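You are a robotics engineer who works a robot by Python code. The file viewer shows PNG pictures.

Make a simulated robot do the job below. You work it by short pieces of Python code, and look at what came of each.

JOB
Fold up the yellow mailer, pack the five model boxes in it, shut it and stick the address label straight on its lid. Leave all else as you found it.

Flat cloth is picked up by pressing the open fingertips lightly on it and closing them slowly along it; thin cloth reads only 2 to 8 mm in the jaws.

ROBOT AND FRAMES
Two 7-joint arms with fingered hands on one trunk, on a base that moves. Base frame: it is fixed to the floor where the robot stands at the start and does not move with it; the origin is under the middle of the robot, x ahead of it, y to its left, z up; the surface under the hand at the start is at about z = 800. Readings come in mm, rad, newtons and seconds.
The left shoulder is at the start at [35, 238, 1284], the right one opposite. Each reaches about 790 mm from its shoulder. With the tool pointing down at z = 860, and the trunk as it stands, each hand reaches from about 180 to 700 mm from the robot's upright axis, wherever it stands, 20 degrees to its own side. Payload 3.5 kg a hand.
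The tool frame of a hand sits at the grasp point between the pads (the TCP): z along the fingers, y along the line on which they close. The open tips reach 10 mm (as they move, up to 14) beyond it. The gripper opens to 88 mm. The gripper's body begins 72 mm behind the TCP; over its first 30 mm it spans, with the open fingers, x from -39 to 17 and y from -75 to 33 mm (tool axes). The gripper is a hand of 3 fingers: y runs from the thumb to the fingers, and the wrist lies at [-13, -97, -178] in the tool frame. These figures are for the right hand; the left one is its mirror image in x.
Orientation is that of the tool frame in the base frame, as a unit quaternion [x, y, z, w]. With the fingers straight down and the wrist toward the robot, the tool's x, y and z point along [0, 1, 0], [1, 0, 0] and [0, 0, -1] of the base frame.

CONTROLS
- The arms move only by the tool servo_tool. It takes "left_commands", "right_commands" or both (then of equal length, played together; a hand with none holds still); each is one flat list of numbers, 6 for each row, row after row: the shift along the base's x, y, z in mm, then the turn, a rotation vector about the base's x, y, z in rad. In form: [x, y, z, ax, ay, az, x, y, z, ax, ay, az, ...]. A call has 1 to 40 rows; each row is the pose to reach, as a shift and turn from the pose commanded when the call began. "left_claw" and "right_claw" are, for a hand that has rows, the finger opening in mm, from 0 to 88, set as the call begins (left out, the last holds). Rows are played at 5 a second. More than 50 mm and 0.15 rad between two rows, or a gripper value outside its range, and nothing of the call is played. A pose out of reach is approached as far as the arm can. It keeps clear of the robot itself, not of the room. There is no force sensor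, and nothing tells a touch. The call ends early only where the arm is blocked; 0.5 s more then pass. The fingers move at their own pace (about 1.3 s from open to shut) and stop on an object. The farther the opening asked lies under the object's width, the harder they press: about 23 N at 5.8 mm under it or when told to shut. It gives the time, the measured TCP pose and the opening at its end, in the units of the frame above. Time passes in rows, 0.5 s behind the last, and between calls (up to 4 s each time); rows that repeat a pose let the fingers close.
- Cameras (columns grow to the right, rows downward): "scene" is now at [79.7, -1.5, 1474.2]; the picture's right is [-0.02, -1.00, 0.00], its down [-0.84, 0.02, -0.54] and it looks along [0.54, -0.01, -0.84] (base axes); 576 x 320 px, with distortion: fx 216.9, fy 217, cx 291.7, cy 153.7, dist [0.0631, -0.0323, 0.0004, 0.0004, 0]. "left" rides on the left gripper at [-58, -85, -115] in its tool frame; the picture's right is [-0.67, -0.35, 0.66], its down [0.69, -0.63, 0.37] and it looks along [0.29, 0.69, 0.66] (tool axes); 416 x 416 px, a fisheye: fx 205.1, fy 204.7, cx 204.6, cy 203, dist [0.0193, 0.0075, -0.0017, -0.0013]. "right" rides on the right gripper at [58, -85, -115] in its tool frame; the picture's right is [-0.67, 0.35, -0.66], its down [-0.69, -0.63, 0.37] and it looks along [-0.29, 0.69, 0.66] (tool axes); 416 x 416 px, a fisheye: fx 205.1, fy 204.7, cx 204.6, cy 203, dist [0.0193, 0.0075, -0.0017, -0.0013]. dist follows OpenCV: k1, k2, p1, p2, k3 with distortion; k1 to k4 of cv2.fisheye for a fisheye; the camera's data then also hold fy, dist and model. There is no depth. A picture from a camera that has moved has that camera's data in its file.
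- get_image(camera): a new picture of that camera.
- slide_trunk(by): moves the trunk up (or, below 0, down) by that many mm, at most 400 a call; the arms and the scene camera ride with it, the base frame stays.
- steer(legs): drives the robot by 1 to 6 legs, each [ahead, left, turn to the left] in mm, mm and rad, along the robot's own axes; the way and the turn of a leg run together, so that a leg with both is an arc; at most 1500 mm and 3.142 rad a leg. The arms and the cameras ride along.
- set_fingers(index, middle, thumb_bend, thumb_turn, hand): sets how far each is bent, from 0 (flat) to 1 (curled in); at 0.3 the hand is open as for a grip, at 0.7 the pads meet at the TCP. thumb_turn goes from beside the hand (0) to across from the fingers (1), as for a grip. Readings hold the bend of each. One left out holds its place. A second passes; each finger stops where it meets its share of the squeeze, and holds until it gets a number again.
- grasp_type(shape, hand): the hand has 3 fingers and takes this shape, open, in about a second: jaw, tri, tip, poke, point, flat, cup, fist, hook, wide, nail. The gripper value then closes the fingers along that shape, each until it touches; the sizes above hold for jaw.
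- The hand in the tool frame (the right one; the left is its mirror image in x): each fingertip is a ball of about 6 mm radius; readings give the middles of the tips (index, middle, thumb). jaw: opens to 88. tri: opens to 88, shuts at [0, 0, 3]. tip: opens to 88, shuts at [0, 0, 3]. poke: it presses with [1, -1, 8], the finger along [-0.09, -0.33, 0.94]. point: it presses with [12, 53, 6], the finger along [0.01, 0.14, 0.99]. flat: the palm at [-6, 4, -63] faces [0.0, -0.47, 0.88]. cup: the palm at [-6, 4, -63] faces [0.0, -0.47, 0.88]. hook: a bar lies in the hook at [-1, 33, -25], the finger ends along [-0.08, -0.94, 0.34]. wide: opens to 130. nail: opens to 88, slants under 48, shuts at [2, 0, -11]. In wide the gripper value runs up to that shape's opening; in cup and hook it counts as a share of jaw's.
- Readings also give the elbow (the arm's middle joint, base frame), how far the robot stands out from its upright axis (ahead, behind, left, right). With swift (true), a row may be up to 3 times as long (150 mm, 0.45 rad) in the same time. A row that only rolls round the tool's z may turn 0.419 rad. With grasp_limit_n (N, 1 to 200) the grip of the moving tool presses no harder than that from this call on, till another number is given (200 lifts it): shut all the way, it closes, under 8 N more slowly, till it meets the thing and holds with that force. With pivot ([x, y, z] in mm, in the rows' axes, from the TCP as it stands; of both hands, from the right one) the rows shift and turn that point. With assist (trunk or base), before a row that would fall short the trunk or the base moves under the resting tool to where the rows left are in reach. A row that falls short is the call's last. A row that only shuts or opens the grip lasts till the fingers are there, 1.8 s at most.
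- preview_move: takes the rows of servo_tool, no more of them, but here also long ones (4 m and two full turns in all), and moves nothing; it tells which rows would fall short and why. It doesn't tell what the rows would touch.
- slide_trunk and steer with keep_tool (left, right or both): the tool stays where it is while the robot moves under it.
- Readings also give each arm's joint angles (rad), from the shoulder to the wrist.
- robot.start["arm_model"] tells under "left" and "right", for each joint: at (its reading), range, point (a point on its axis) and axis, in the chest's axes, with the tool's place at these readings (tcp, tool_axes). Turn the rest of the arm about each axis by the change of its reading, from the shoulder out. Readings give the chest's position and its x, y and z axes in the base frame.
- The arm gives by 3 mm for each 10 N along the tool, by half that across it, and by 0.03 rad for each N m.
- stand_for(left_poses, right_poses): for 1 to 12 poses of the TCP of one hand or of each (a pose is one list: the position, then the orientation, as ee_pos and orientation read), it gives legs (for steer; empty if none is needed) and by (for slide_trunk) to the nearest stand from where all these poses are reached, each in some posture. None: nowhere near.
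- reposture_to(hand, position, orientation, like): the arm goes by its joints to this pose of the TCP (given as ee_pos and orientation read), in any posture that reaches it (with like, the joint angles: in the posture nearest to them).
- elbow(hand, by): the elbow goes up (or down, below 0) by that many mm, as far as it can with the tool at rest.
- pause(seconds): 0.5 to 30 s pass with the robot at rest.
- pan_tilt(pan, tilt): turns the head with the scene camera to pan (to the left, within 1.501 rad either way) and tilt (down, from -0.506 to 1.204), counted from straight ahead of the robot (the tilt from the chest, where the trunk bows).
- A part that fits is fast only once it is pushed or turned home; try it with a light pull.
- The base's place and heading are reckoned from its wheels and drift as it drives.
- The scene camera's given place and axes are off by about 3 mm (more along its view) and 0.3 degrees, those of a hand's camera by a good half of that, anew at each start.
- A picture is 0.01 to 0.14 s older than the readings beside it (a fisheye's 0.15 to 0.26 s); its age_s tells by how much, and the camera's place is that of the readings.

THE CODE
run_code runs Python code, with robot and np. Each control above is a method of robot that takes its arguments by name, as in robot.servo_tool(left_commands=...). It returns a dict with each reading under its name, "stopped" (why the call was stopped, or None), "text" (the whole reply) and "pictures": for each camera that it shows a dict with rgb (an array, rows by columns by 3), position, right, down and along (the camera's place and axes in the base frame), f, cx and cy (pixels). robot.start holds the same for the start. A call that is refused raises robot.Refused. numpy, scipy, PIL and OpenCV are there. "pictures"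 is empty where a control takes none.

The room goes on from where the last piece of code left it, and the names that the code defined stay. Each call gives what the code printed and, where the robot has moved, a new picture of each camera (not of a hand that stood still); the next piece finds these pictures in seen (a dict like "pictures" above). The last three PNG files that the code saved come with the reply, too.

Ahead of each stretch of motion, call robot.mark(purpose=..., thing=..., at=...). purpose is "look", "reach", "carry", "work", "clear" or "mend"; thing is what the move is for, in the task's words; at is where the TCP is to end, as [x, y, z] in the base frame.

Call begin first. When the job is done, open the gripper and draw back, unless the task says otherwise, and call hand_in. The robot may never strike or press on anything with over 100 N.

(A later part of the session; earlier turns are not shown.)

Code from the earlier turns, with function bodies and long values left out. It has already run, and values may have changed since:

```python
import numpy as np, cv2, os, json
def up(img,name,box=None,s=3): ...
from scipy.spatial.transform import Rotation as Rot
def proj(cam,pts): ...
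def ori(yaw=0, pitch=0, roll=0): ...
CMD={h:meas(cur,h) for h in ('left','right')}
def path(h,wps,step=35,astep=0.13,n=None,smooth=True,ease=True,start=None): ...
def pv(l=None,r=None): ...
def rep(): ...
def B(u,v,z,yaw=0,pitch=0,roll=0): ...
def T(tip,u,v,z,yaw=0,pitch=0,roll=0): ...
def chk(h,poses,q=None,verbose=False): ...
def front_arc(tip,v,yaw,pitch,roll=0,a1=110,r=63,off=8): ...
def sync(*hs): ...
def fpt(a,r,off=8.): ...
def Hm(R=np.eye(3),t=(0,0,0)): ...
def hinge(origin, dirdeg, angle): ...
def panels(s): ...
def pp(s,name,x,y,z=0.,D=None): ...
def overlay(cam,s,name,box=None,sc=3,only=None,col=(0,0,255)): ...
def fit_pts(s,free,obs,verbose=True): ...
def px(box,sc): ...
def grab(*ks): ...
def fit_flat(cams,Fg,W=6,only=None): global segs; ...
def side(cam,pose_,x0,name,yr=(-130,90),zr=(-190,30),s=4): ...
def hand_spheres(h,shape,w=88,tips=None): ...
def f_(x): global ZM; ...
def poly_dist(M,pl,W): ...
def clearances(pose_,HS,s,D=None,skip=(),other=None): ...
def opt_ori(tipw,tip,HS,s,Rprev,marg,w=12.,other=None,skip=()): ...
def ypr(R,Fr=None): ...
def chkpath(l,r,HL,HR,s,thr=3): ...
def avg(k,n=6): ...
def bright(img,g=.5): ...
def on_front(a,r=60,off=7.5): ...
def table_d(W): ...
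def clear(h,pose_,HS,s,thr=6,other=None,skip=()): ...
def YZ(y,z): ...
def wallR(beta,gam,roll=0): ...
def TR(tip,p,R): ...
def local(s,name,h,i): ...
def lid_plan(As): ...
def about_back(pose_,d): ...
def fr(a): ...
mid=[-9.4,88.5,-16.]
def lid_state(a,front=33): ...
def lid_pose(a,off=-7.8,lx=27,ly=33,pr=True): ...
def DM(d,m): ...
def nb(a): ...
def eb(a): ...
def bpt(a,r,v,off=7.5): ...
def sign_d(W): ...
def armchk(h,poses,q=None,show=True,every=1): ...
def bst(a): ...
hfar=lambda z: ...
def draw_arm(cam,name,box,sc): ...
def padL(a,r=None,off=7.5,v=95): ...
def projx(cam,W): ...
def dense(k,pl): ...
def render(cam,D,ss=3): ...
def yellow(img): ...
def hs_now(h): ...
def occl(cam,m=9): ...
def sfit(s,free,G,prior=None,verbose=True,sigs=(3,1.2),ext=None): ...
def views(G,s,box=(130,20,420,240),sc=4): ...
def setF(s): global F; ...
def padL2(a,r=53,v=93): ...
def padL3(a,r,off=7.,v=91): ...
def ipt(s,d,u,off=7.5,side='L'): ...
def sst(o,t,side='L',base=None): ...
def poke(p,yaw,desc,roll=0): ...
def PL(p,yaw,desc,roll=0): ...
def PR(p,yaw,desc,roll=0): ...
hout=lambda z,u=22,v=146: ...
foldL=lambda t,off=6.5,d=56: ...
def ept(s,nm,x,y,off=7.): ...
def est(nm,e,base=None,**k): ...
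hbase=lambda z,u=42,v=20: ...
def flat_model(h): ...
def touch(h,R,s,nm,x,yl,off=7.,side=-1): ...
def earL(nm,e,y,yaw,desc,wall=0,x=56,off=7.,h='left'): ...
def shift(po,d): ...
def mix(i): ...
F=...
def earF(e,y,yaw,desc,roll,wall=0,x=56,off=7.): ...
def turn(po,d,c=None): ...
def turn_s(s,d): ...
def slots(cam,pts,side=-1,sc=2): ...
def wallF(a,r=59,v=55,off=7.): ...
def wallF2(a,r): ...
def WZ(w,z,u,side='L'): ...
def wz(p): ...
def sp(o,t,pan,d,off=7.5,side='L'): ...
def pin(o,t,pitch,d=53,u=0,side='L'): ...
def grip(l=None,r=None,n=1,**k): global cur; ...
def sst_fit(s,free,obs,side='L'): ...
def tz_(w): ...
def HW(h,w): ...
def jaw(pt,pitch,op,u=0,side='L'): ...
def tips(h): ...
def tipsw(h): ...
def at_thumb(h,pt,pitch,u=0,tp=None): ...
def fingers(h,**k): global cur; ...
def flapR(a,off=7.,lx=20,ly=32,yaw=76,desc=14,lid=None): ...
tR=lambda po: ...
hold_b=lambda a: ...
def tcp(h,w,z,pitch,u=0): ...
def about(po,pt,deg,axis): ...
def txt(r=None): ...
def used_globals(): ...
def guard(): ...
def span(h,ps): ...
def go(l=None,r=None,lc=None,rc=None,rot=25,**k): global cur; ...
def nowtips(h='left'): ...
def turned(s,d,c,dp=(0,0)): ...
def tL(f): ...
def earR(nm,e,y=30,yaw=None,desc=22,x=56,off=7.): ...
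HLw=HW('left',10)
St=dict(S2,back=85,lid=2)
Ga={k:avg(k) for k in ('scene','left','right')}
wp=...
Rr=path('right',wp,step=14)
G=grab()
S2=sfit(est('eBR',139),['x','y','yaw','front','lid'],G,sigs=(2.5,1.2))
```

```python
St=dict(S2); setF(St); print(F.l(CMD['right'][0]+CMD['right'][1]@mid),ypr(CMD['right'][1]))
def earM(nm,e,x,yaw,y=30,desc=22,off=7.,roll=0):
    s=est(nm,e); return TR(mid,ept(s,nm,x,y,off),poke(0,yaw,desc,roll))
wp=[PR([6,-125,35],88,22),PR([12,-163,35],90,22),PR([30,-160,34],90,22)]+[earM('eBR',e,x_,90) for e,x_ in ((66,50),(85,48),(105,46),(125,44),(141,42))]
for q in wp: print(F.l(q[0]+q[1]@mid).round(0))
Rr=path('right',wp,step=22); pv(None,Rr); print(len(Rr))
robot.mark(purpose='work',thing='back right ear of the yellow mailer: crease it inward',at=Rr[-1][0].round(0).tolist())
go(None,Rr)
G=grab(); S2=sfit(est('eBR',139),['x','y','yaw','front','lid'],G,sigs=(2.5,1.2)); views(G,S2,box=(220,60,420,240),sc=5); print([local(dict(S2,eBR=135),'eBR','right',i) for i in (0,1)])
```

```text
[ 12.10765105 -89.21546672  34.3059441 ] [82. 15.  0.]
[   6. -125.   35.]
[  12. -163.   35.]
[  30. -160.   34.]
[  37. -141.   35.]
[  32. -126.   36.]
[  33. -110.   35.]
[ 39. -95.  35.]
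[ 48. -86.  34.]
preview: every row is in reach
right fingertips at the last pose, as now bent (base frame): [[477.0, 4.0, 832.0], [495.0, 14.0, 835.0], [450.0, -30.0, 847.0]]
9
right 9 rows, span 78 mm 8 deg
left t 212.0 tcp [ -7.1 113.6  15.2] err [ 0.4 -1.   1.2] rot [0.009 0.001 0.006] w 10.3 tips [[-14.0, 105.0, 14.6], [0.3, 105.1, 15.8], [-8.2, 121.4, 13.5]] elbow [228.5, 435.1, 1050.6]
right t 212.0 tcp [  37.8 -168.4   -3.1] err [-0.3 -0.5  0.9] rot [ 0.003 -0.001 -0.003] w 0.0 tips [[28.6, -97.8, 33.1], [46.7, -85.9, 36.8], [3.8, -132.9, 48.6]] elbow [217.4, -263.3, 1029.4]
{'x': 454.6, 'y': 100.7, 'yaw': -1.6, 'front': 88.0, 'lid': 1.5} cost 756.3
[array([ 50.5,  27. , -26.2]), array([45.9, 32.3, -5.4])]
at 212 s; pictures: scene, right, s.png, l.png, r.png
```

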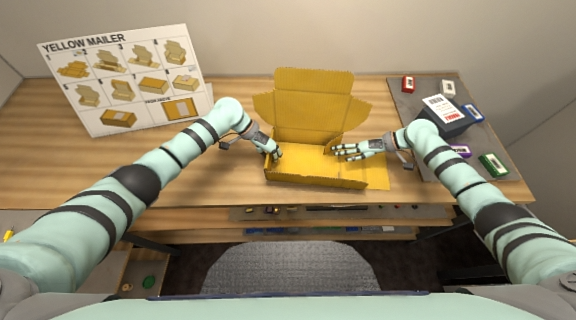

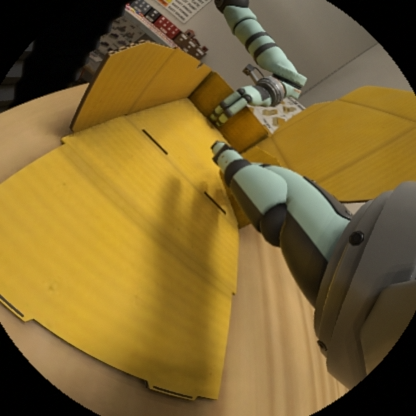

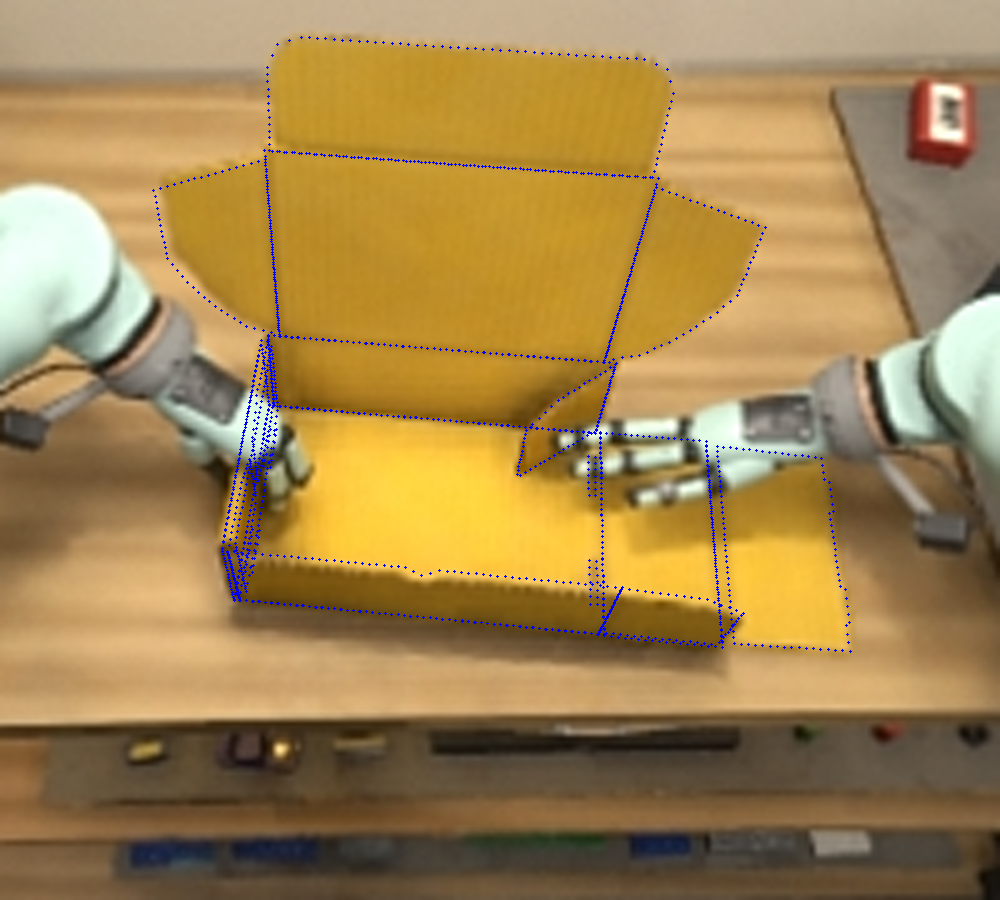

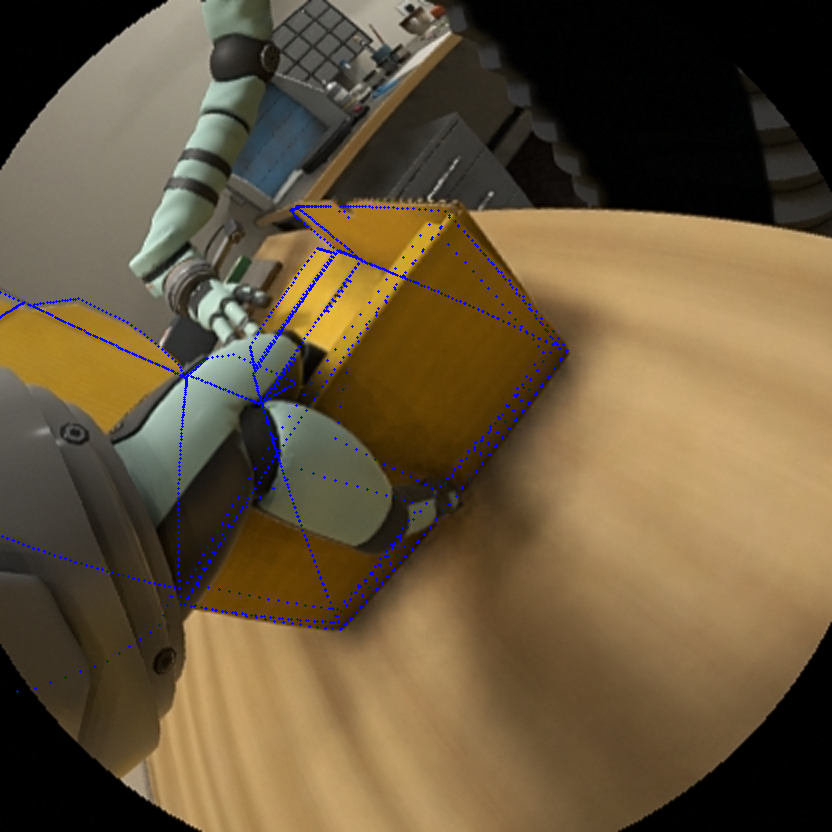

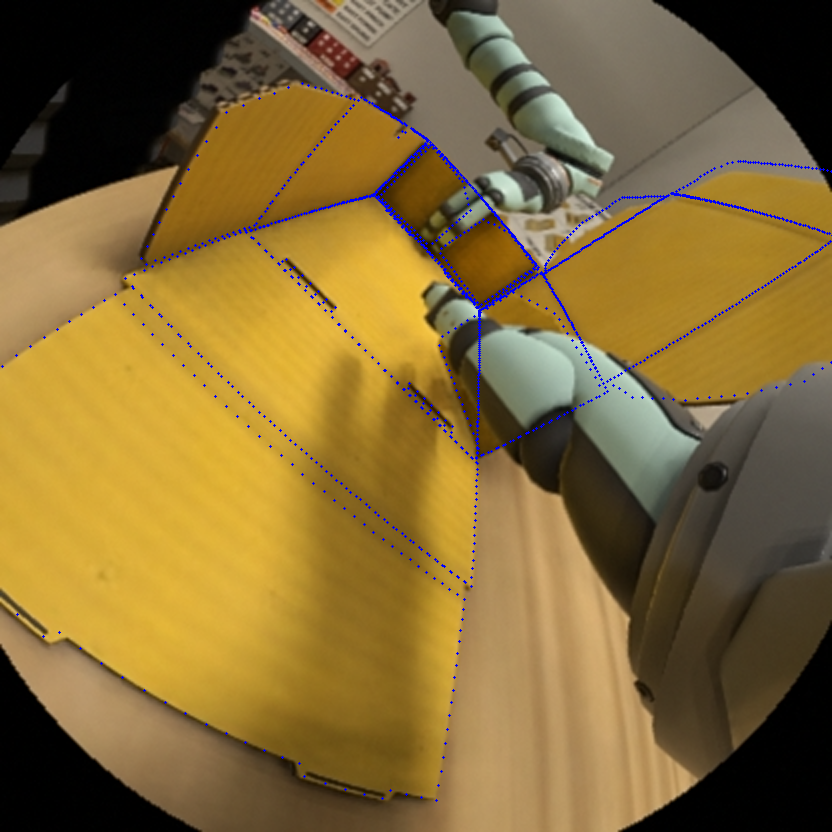

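```python
St=dict(S2,front=86.5,eBR=70); setF(St)
wp=[PR([26,-130,35],88,22),PR([-5,-185,35],85,22),PR([-55,-204,34],82,22),PR([-92,-200,33],80,22),earM('eFR',-6,58,80,off=9)]+[earM('eFR',e,x_,yw) for e,x_,yw in ((20,57,82),(45,55,86),(70,53,91),(100,51,99))]
for q in wp: print(F.l(q[0]+q[1]@mid).round(0))
Rr=path('right',wp,step=28); pv(None,Rr); print(len(Rr)); q_,o_=armchk('right',Rr,every=3)
HR_=hs_now('right'); chkpath(None,Rr[:8],HLw,HR_,St,thr=4)
robot.mark(purpose='work',thing='front right ear of the yellow mailer: fold in',at=Rr[-1][0].round(0).tolist())
go(None,Rr)
G=grab(); S2=sfit(est('eFR',100),['x','y','yaw','front','lid'],G,sigs=(2.5,1.2)); views(G,S2,box=(220,60,420,240),sc=5); print([local(S2,'eFR','right',i) for i in (0,1)])
```

```text
[  26. -130.   35.]
[  -5. -185.   35.]
[ -55. -204.   34.]
[ -92. -200.   33.]
[ -94. -171.   31.]
[ -66. -171.   32.]
[ -45. -159.   34.]
[ -31. -139.   34.]
[ -27. -113.   35.]
preview: every row is in reach
right fingertips at the last pose, as now bent (base frame): [[407.0, -23.0, 833.0], [422.0, -9.0, 837.0], [387.0, -62.0, 848.0]]
14
0 err 0.2 table 96 sign 643 reach 528 wrist [  37. -320.  144.] elbow [ 213. -269. 1029.] [ 0.44  0.64 -0.42  1.12  2.11 -1.41 -1.17]
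3 err 0.0 table 96 sign 726 reach 512 wrist [  -8. -395.  144.] elbow [ 164. -314. 1036.] [ 0.26  0.78 -0.33  1.24  2.2  -1.44 -1.21]
6 err 0.0 table 95 sign 776 reach 467 wrist [ -93. -423.  143.] elbow [  82. -348. 1044.] [-0.04  0.86 -0.23  1.51  2.18 -1.31 -1.23]
9 err 0.0 table 93 sign 749 reach 449 wrist [-105. -390.  141.] elbow [  74. -342. 1037.] [-0.06  0.84 -0.26  1.61  2.08 -1.23 -1.17]
12 err 0.0 table 95 sign 676 reach 502 wrist [  -4. -345.  143.] elbow [ 174. -303. 1031.] [ 0.3   0.74 -0.42  1.3   2.18 -1.48 -1.2 ]
13 err 0.0 table 95 sign 658 reach 510 wrist [  11. -330.  143.] elbow [ 190. -292. 1031.] [ 0.36  0.72 -0.45  1.25  2.19 -1.53 -1.21]
  row 1 L {} R {'ix0-eBR-': -8.0, 'mi1-eBR+': -7.0, 'ix1-eBR-': -7.0, 'mi0-eBR-': -0.8, 'mi2-eBR+': 3.1}
  row 2 L {} R {'mi2-eBR-': -6.0, 'ix2-eBR+': -1.9, 'ix1-eBR-': -1.7, 'mi1-eBR-': 0.6}
  row 3 L {} R {'mi2-eBR-': 3.8}
right 14 rows, span 185 mm 10 deg
left t 215.3 tcp [ -5.5 115.   14.8] err [ 1.  -0.6  0.8] rot [0.005 0.003 0.012] w 9.8 tips [[-13.2, 106.0, 13.0], [2.1, 109.1, 14.9], [-4.8, 124.0, 12.6]] elbow [228.5, 435.1, 1050.6]
right t 215.3 tcp [ -23.6 -194.3   -3.1] err [0.2 0.3 0.5] rot [ 0.002 -0.005  0.003] w 0.0 tips [[-44.3, -126.1, 32.9], [-28.4, -111.6, 35.3], [-63.2, -164.8, 48.4]] elbow [186.5, -291.4, 1029.2]
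{'x': 486.5, 'y': 106.8, 'yaw': 13.4, 'front': 86.8, 'lid': 2.3} cost 321.0
[array([-27.9, -33.1,  10.9]), array([ -7.3, -34.5,  17.4])]
at 215 s; pictures: scene, right, s.png, l.png, r.png
```

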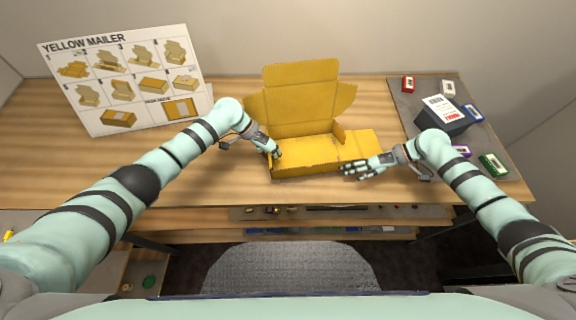

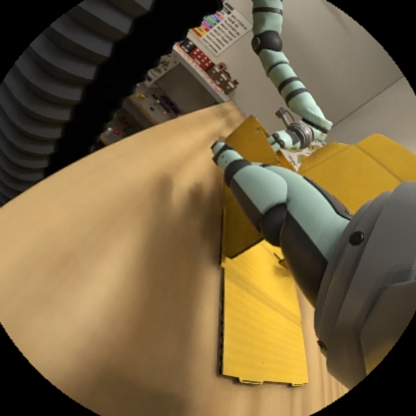

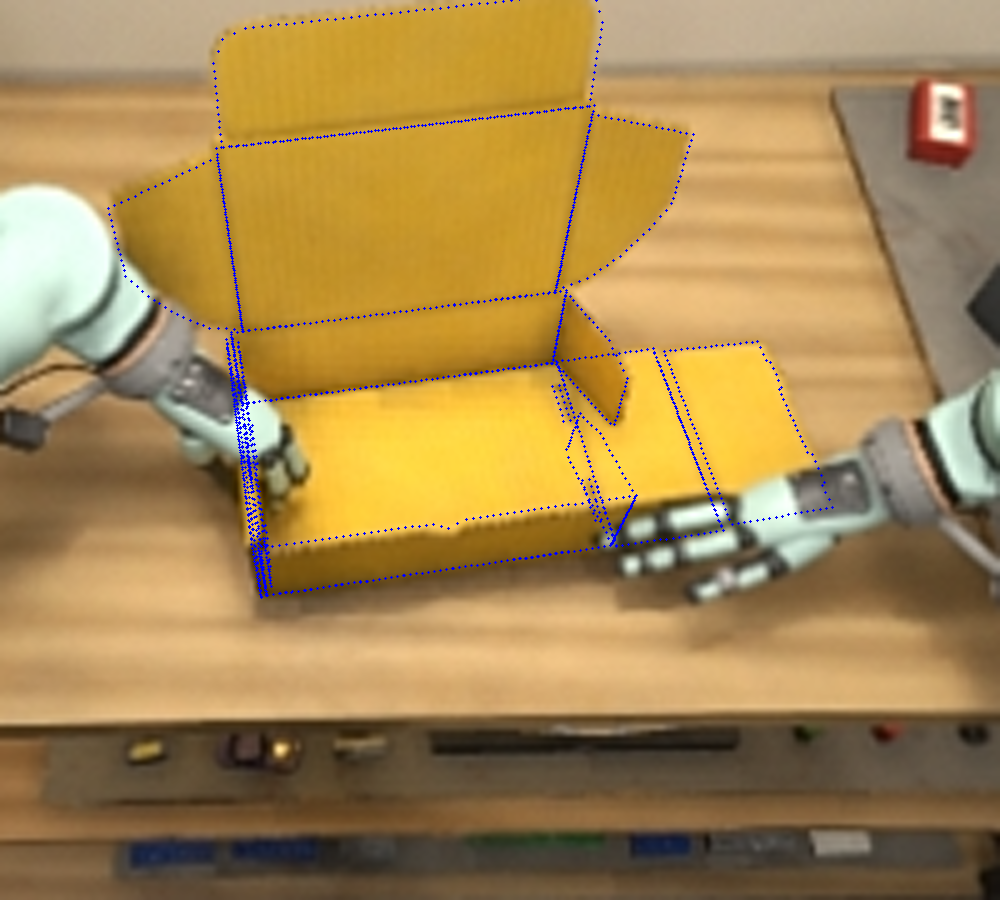

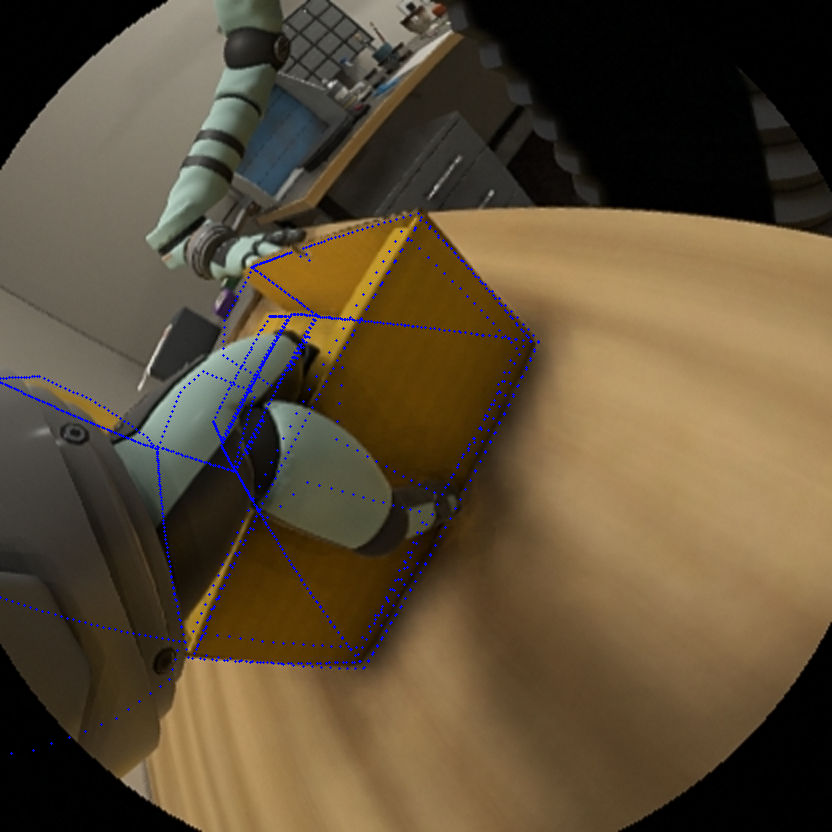

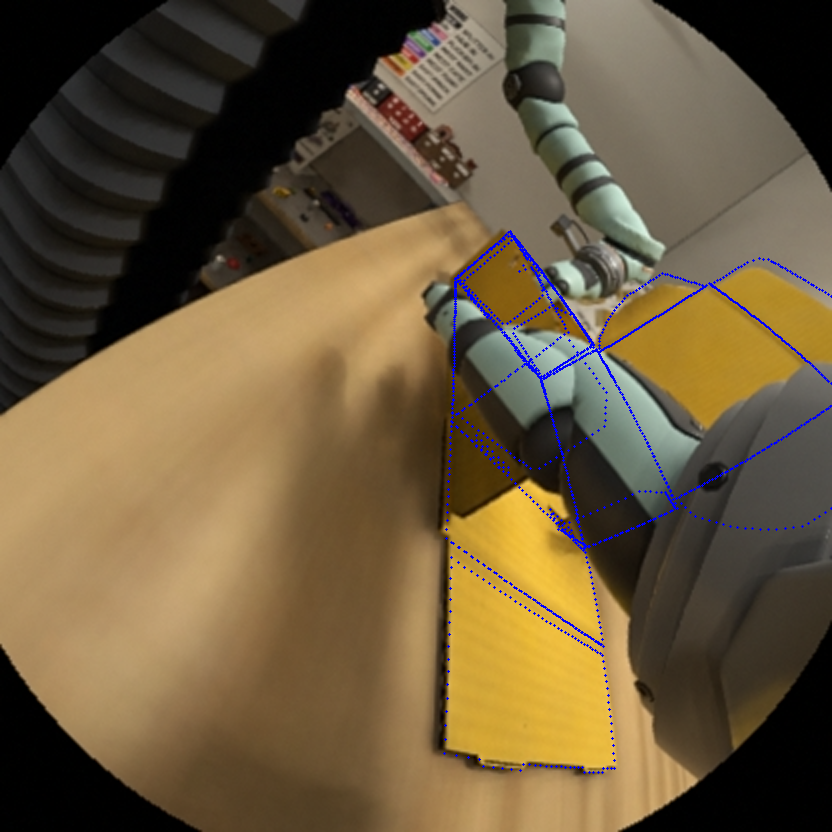

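```python
St=dict(S2,eFR=3); setF(St); print(F.l(CMD['right'][0]+CMD['right'][1]@mid),ypr(CMD['right'][1]),F.l(CMD['right'][0]))
p_=F.l(CMD['right'][0])
wp=[(F.w(p_+[-22,-3,25]),CMD['right'][1]),B(-128,-190,75,55,8,0),B(-100,-170,108,22,2,0)]
Rr=path('right',wp,step=30); pv(None,Rr); print(len(Rr)); q_,o_=armchk('right',Rr,every=3)
chkpath(None,Rr,HLw,HR_,St,thr=8); chkpath(None,Rr,HLw,HR_,turned(St,-14,F.w([-5,114,0])),thr=8)
```

```text
[ -87.93336892 -100.33022277   34.58442555] [84. 15.  0.] [-105.78148953 -180.33451243   -3.59106695]
preview: every row is in reach
right fingertips at the last pose, as now bent (base frame): [[486.0, -29.0, 928.0], [505.0, -37.0, 928.0], [446.0, -27.0, 950.0]]
11
0 err 0.0 table 107 sign 665 reach 495 wrist [-120. -321.  155.] elbow [ 177. -304. 1034.] [ 0.32  0.75 -0.43  1.35  2.19 -1.53 -1.17]
3 err 0.0 table 164 sign 681 reach 429 wrist [-165. -313.  212.] elbow [ 136. -345. 1055.] [ 0.16  0.9  -0.36  1.71  1.99 -1.25 -0.84]
6 err 0.1 table 203 sign 672 reach 374 wrist [-195. -283.  251.] elbow [ 118. -364. 1072.] [ 0.09  0.98 -0.34  1.96  1.57 -1.03 -0.27]
9 err 0.0 table 228 sign 630 reach 341 wrist [-194. -231.  279.] elbow [ 133. -348. 1057.] [ 0.15  0.91 -0.38  2.1   1.14 -1.2   0.45]
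10 err 0.0 table 230 sign 620 reach 339 wrist [-191. -220.  282.] elbow [ 138. -341. 1052.] [ 0.17  0.89 -0.38  2.12  1.09 -1.26  0.56]
  row 3 L {} R {'mi2-front-': 7.3}
  row 1 L {} R {'th2-eFR-': -5.4, 'th1-eFR+': -3.1, 'ix2-eFR+': 4.8, 'ix1-eFR+': 5.9, 'ix2-front+': 6.7, 'ix0-eFR+': 7.2}
  row 2 L {} R {'ix2-eFR+': 0.1, 'ix1-eFR+': 0.6, 'ix2-front+': 5.8, 'ix0-eFR+': 6.8}
at 215 s; pictures: scene
```

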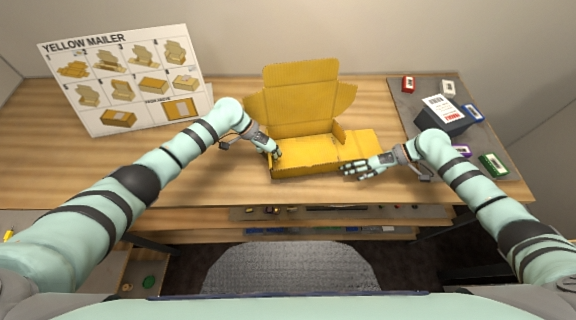

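```python
robot.mark(purpose='reach',thing='front right ear of the yellow mailer',at=Rr[-1][0].round(0).tolist())
go(None,Rr,rot=70)
cur=robot.grasp_type(shape='wide',hand='right'); txt(); rep()
G=grab(); S2=sfit(St,['x','y','yaw'],G); S2=sfit(S2,['x','y','yaw','front','eFR','lid'],G,sigs=(1.5,)); views(G,S2,box=(220,60,420,240),sc=5)
```

```text
right 11 rows, span 112 mm 63 deg
left t 217.9 tcp [ -7.5 113.1  14.5] err [ 1.4 -1.8  0.5] rot [ 0.007 -0.001  0.008] w 8.3 tips [[-18.1, 108.9, 12.8], [-3.5, 102.9, 13.8], [-0.1, 119.6, 12.8]] elbow [231.0, 433.8, 1048.9]
right t 217.9 tcp [ -99.7 -168.6  108.1] err [0.3 1.4 0.1] rot [ 0.002 -0.002  0.001] w 0.0 tips [[-32.0, -131.0, 127.6], [-15.1, -144.6, 127.5], [-69.9, -119.8, 150.7]] elbow [134.4, -340.5, 1049.2]
left t 218.8 tcp [ -7.5 112.9  14.4] err [ 1.4 -2.1  0.4] rot [ 0.009 -0.002  0.006] w 8.4 tips [[-15.9, 108.1, 12.8], [-5.8, 103.8, 12.5], [-1.3, 120.4, 13.3]] elbow [231.0, 433.8, 1048.9]
right t 218.8 tcp [ -99.6 -169.1  107.6] err [ 0.4  0.9 -0.4] rot [ 0.004 -0.     0.002] w 98.6 tips [[-35.6, -138.4, 120.2], [-28.3, -150.8, 121.4], [-160.4, -182.4, 111.9]] elbow [134.4, -340.5, 1049.2]
{'x': 443.3, 'y': 99.5, 'yaw': -10.0} cost 1313.3
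{'x': 443.0, 'y': 101.2, 'yaw': -9.4, 'front': 87.3, 'eFR': 1.1, 'lid': -1.5} cost 1006.3
at 219 s; pictures: scene, right, s.png, l.png, r.png
```

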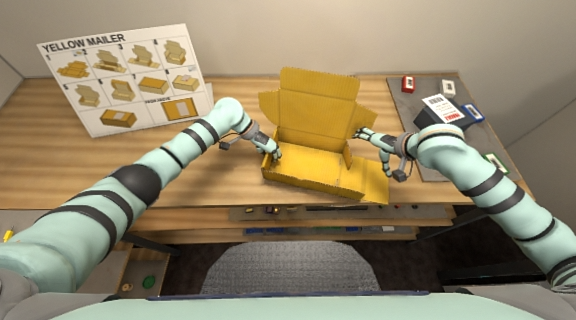

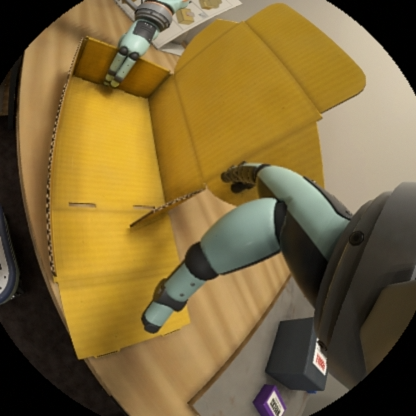

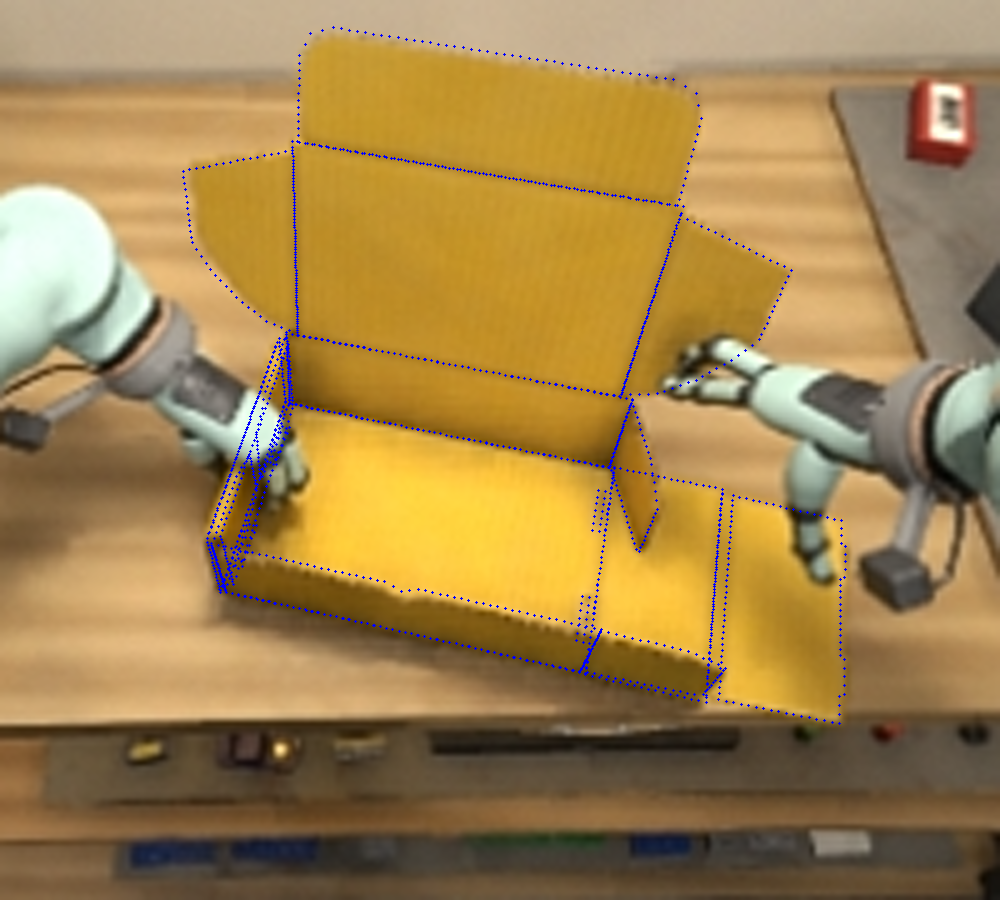

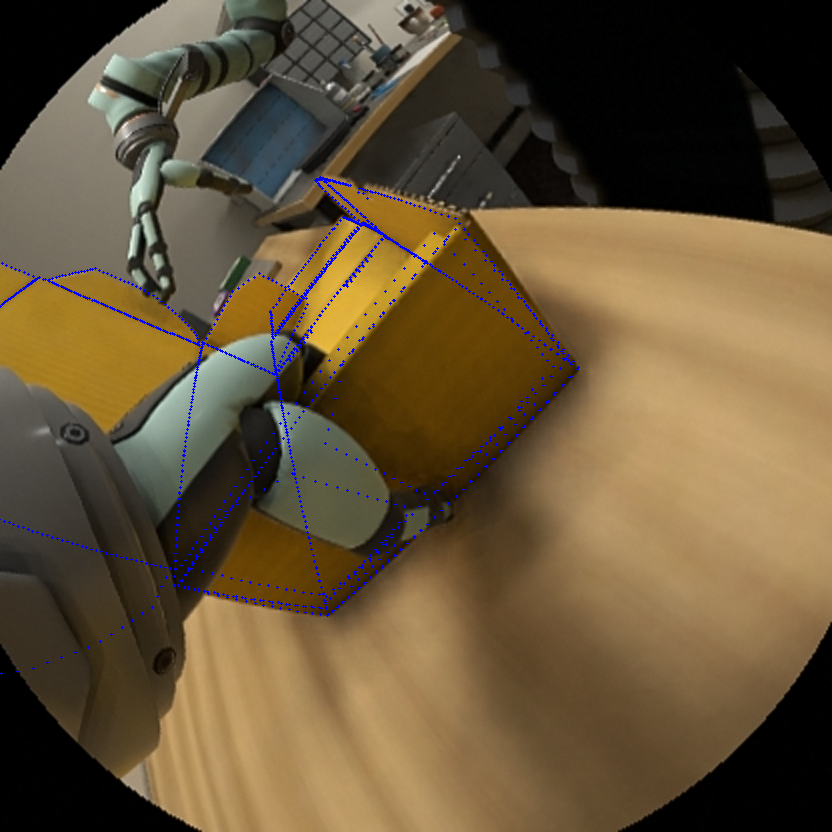

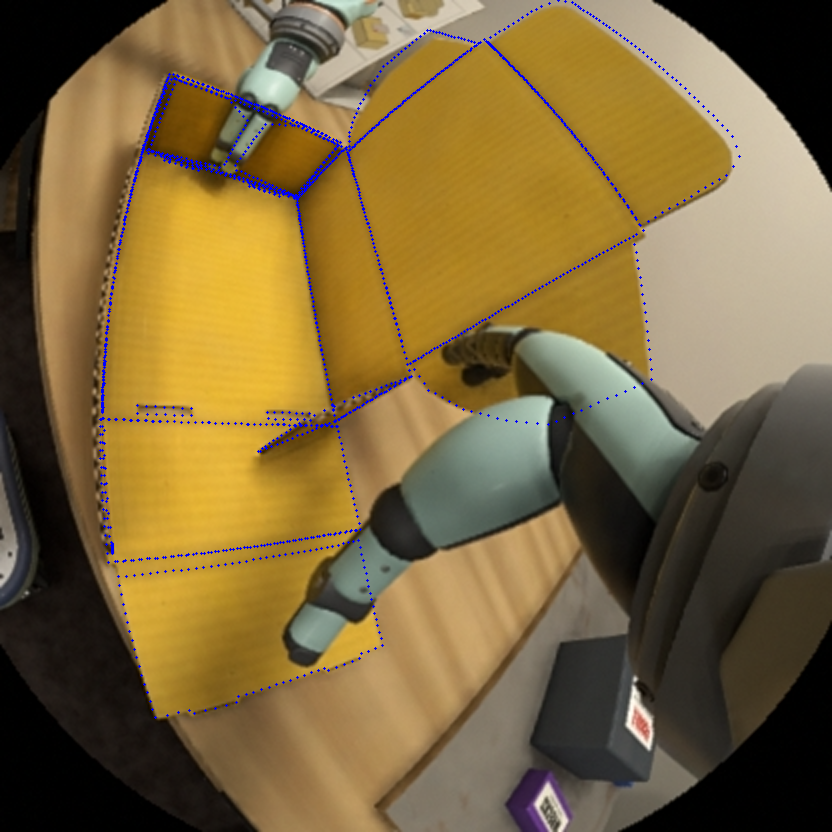

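```python
St=dict(S2,lid=1.5); setF(St); print(F.l(CMD['right'][0]),ypr(CMD['right'][1]),ypr(CMD['left'][1]))
def earP(e,yaw,x=56,y=40,s=None,pitch=0):
    s=dict(s or St,eFR=e); p=pp(s,'eFR',x,-y,0); R_=Rot.from_euler('z',s['yaw'],degrees=True).as_matrix()@ori(yaw,pitch,0); return (p-R_@[0,0,3],R_)
g0=earP(1,18); print(F.l(g0[0]))
wp=[B(-40,-168,110,32,1,0),(g0[0]+[0,0,52],g0[1]),g0]
Rr=path('right',wp,step=24); pv(None,Rr); print(len(Rr)); q_,o_=armchk('right',Rr,every=3)
chkpath(None,Rr,HLw,HW('right',50),St,thr=6)
c_L=CMD['left'][0].copy()
for e,yw in ((0,18),(45,48),(90,82),(120,104),(142,122)):
    s=turned(St,np.interp(e,[45,142],[0,-16]),c_L); po=earP(e,yw,s=s); print(e,po[0].round(0),clear('right',po,HW('right',3),dict(s,eFR=e),5))
```

```text
[  15.81296885 -182.83932449  108.        ] [45.  2.  0.] [-95.   5.   0.]
[ -77.62103447 -170.69147093   44.50133596]
preview: every row is in reach
right fingertips at the last pose, as now bent (base frame): [[408.0, -38.0, 858.0], [410.0, -53.0, 856.0], [268.0, -62.0, 856.0]]
8
0 err 0.0 table 230 sign 616 reach 326 wrist [ -63. -257.  284.] elbow [ 132. -337. 1044.] [ 0.15  0.86 -0.38  2.17  1.04 -1.32  0.65]
3 err 0.0 table 240 sign 614 reach 268 wrist [-144. -224.  284.] elbow [  86. -308. 1007.] [ 0.    0.7  -0.45  2.4   0.76 -1.66  1.11]
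6 err 0.0 table 203 sign 613 reach 288 wrist [-166. -213.  237.] elbow [  55. -293.  994.] [-0.09  0.64 -0.54  2.32  0.51 -1.58  1.2 ]
7 err 0.0 table 189 sign 613 reach 299 wrist [-166. -213.  222.] elbow [  52. -293.  994.] [-0.09  0.64 -0.56  2.28  0.46 -1.51  1.19]
0 [338. -54. 844.] {'ix2-eFR+': -2.4, 'th2-eFR-': -0.9, 'mi2-eFR+': 1.9}
45 [379. -45. 846.] {'ix2-eFR+': -0.8, 'th2-eFR-': -0.5, 'mi2-eFR+': -0.0}
90 [373.  -0. 847.] {'mi2-eFR+': -1.8, 'th2-eFR-': -0.6, 'ix2-eFR+': 0.1}
120 [358.  36. 847.] {'mi2-eFR+': -3.3, 'th2-eFR-': -0.8, 'ix2-eFR+': 0.6}
142 [341.  63. 846.] {'mi2-eFR+': -4.0, 'th2-eFR-': -0.9, 'ix2-eFR+': 0.8, 'ix0-front+': 3.9, 'ix1-front+': 4.4}
at 219 s; pictures: scene
```

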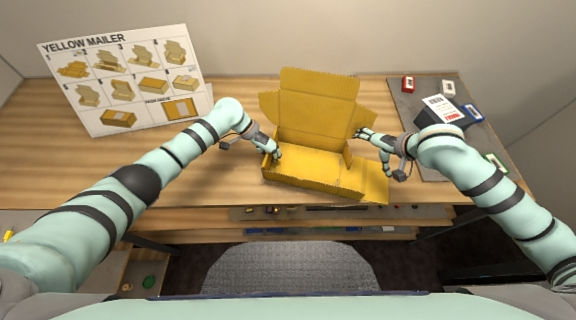

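```python
robot.mark(purpose='reach',thing='front right ear of the yellow mailer',at=Rr[-1][0].round(0).tolist())
go(None,Rr,rc=36,rot=30)
print([local(St,'eFR','right',i) for i in (0,1,2)])
G=grab(); views(G,St,box=(220,60,420,240),sc=5)
```

```text
right 8 rows, span 114 mm 27 deg
left t 221.1 tcp [ -9.4 115.2  13.8] err [ 1.3  0.1 -0.2] rot [0.007 0.002 0.   ] w 7.2 tips [[-12.4, 108.7, 12.0], [0.3, 107.4, 12.5], [-7.8, 124.1, 11.4]] elbow [234.9, 432.7, 1047.8]
right t 221.1 tcp [ -77.6 -170.5   44.8] err [-0.   0.2  0.3] rot [ 0.002 -0.001 -0.003] w 39.1 tips [[-56.0, -157.7, 41.9], [-51.8, -172.5, 41.1], [-104.3, -179.5, 41.9]] elbow [44.7, -287.9, 988.9]
[array([ 43.4, -39.4,  21.8]), array([ 58.3, -38.4,  25.6]), array([ 64.3, -41.6, -26.9])]
at 221 s; pictures: scene, right, s.png, l.png, r.png
```

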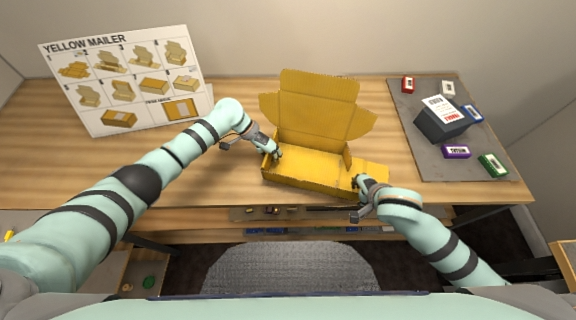

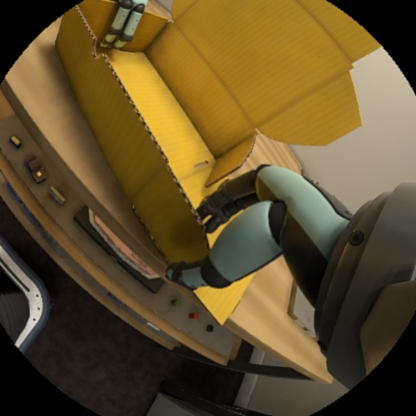

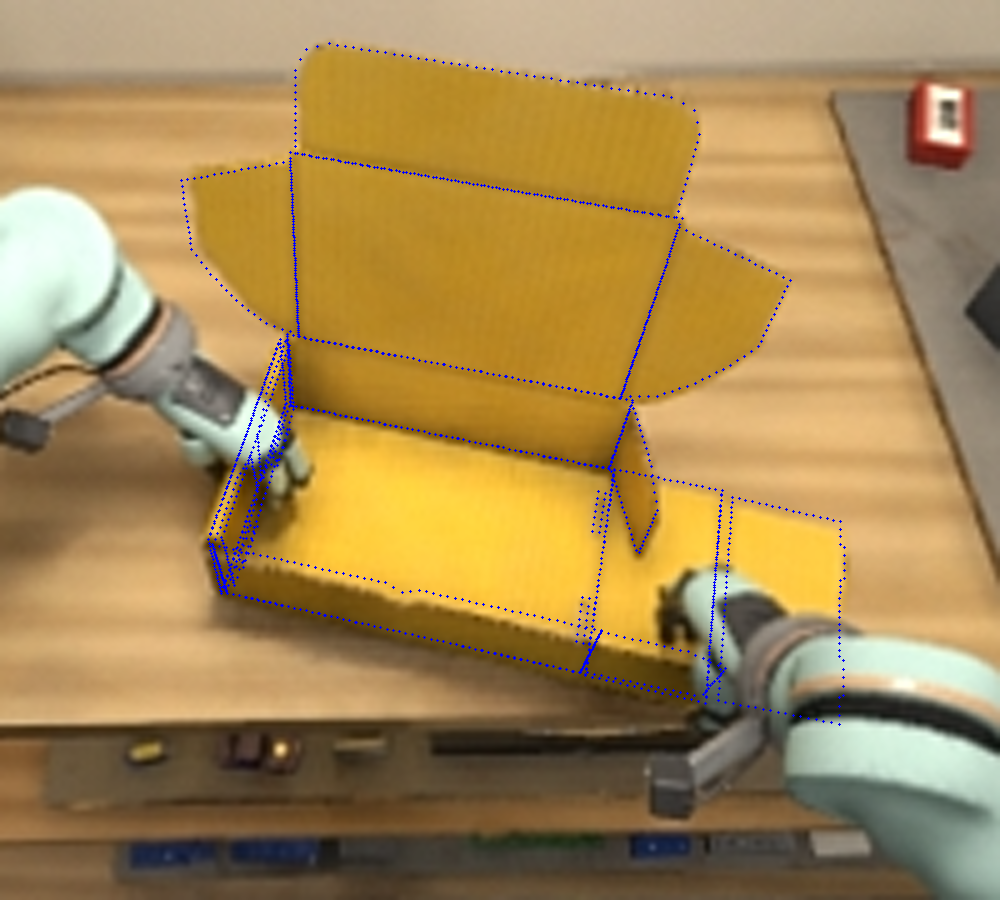

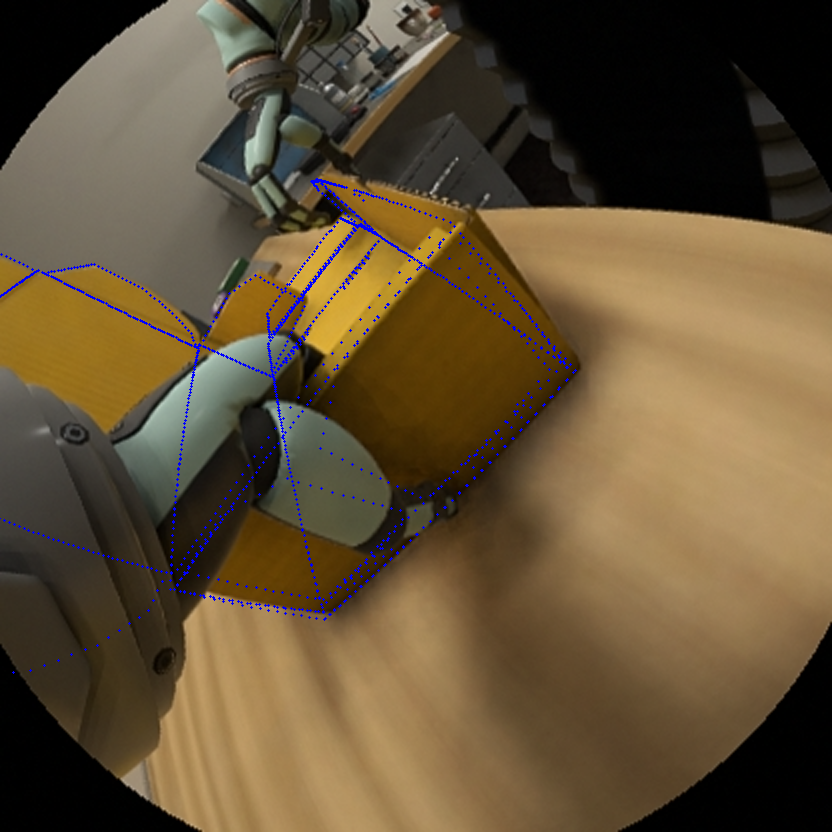

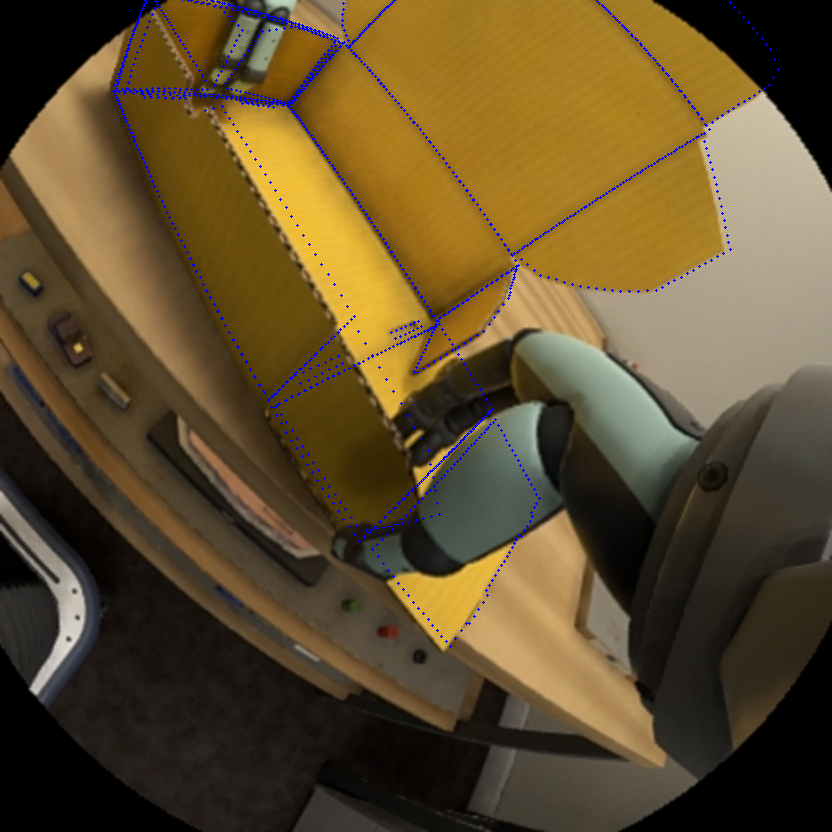

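```python
Ga={k:avg(k) for k in ('scene','left','right')}
cr=Ga['right']
S2=sfit(St,['x','y','yaw','front','eFR','lid'],Ga,sigs=(2,1.2))
up(bright(Ga['left']['rgb'],.7),'l.png',(185,75,285,175),10)
up(bright(Ga['right']['rgb'],.6),'r.png',(40,0,270,300),4)
```

```text
{'x': 439.9, 'y': 102.8, 'yaw': -9.5, 'front': 86.6, 'eFR': -1.8, 'lid': 1.0} cost 804.2
at 221 s; pictures: l.png, r.png
```

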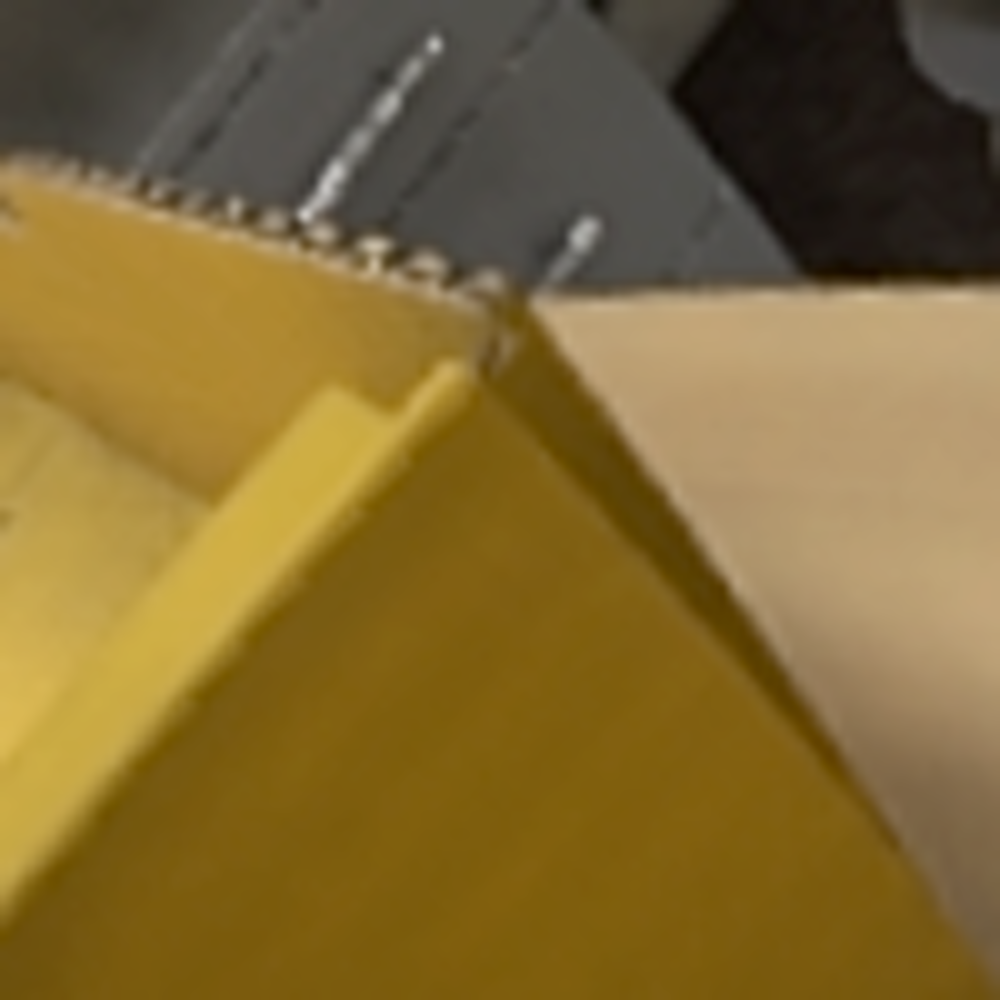

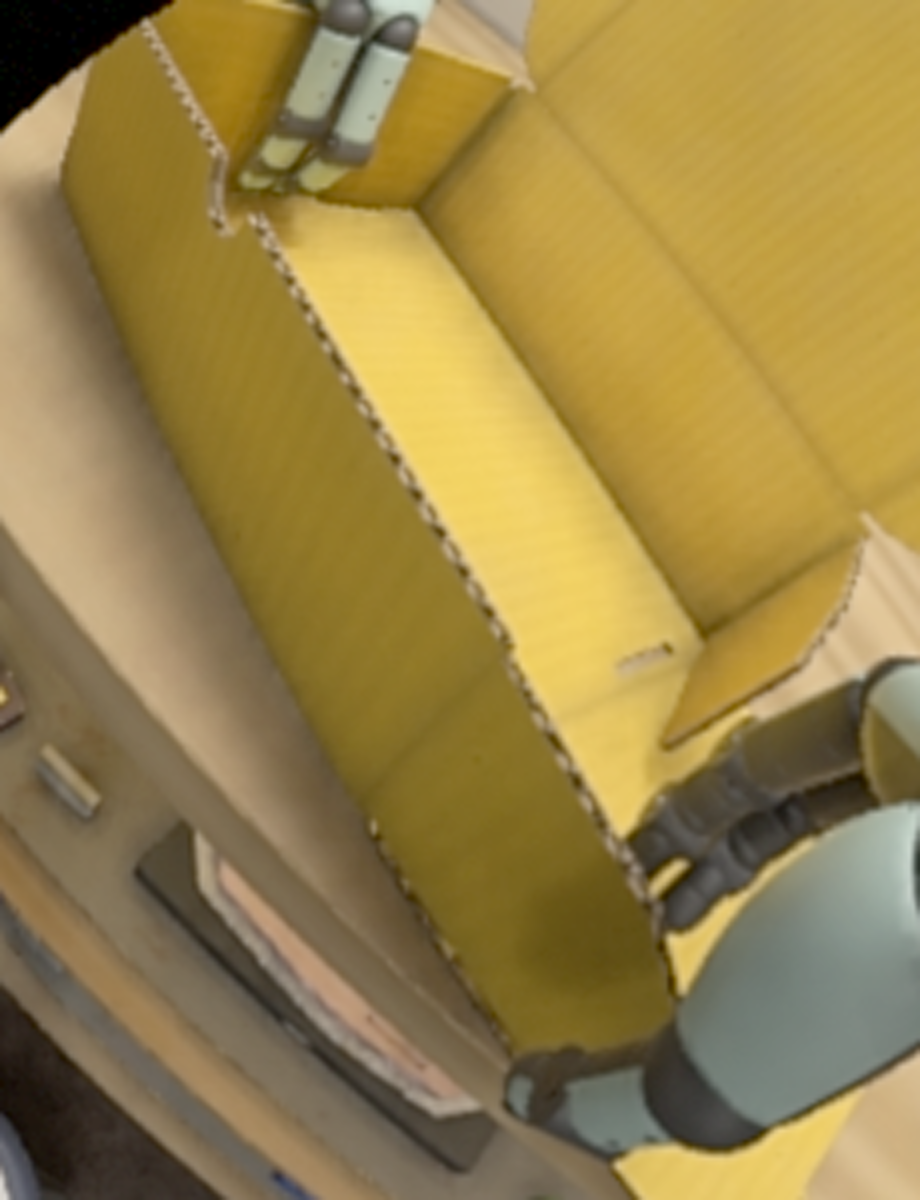

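```python
fq=px((40,0),4); hq=px((185,75),10); cl=Ga['left']
obs=[(cr,fq(228,235),'front',64,0,0),(cr,fq(510,652),'front',73.3,114.7,0),(cr,fq(366,797),'front',0,114.7,-1.5),(cr,fq(63,178),'base',-78,119,0),(cr,fq(418,208),'base',75,110.5,1.5),(cr,fq(704,634),'base',75.2,-113.2,1.5),(cr,fq(643,660),'base',40.5,-112.1,1.5),(cl,hq(505,300),'front',73.3,-114.7,0),(cl,hq(478,385),'oL',73,77.5,-1.5)]
S3=fit_pts(S2,['x','y','yaw','front'],obs)
overlay(cr,S3,'r.png',(40,0,270,300),4)
```

```text
{'x': 440.7, 'y': 103.1, 'yaw': -9.5, 'front': 84.1} res px [4.8 4.1 1.7 1.7 1.1 0.3 1.8 2.2 1.8]
at 221 s; pictures: r.png
```

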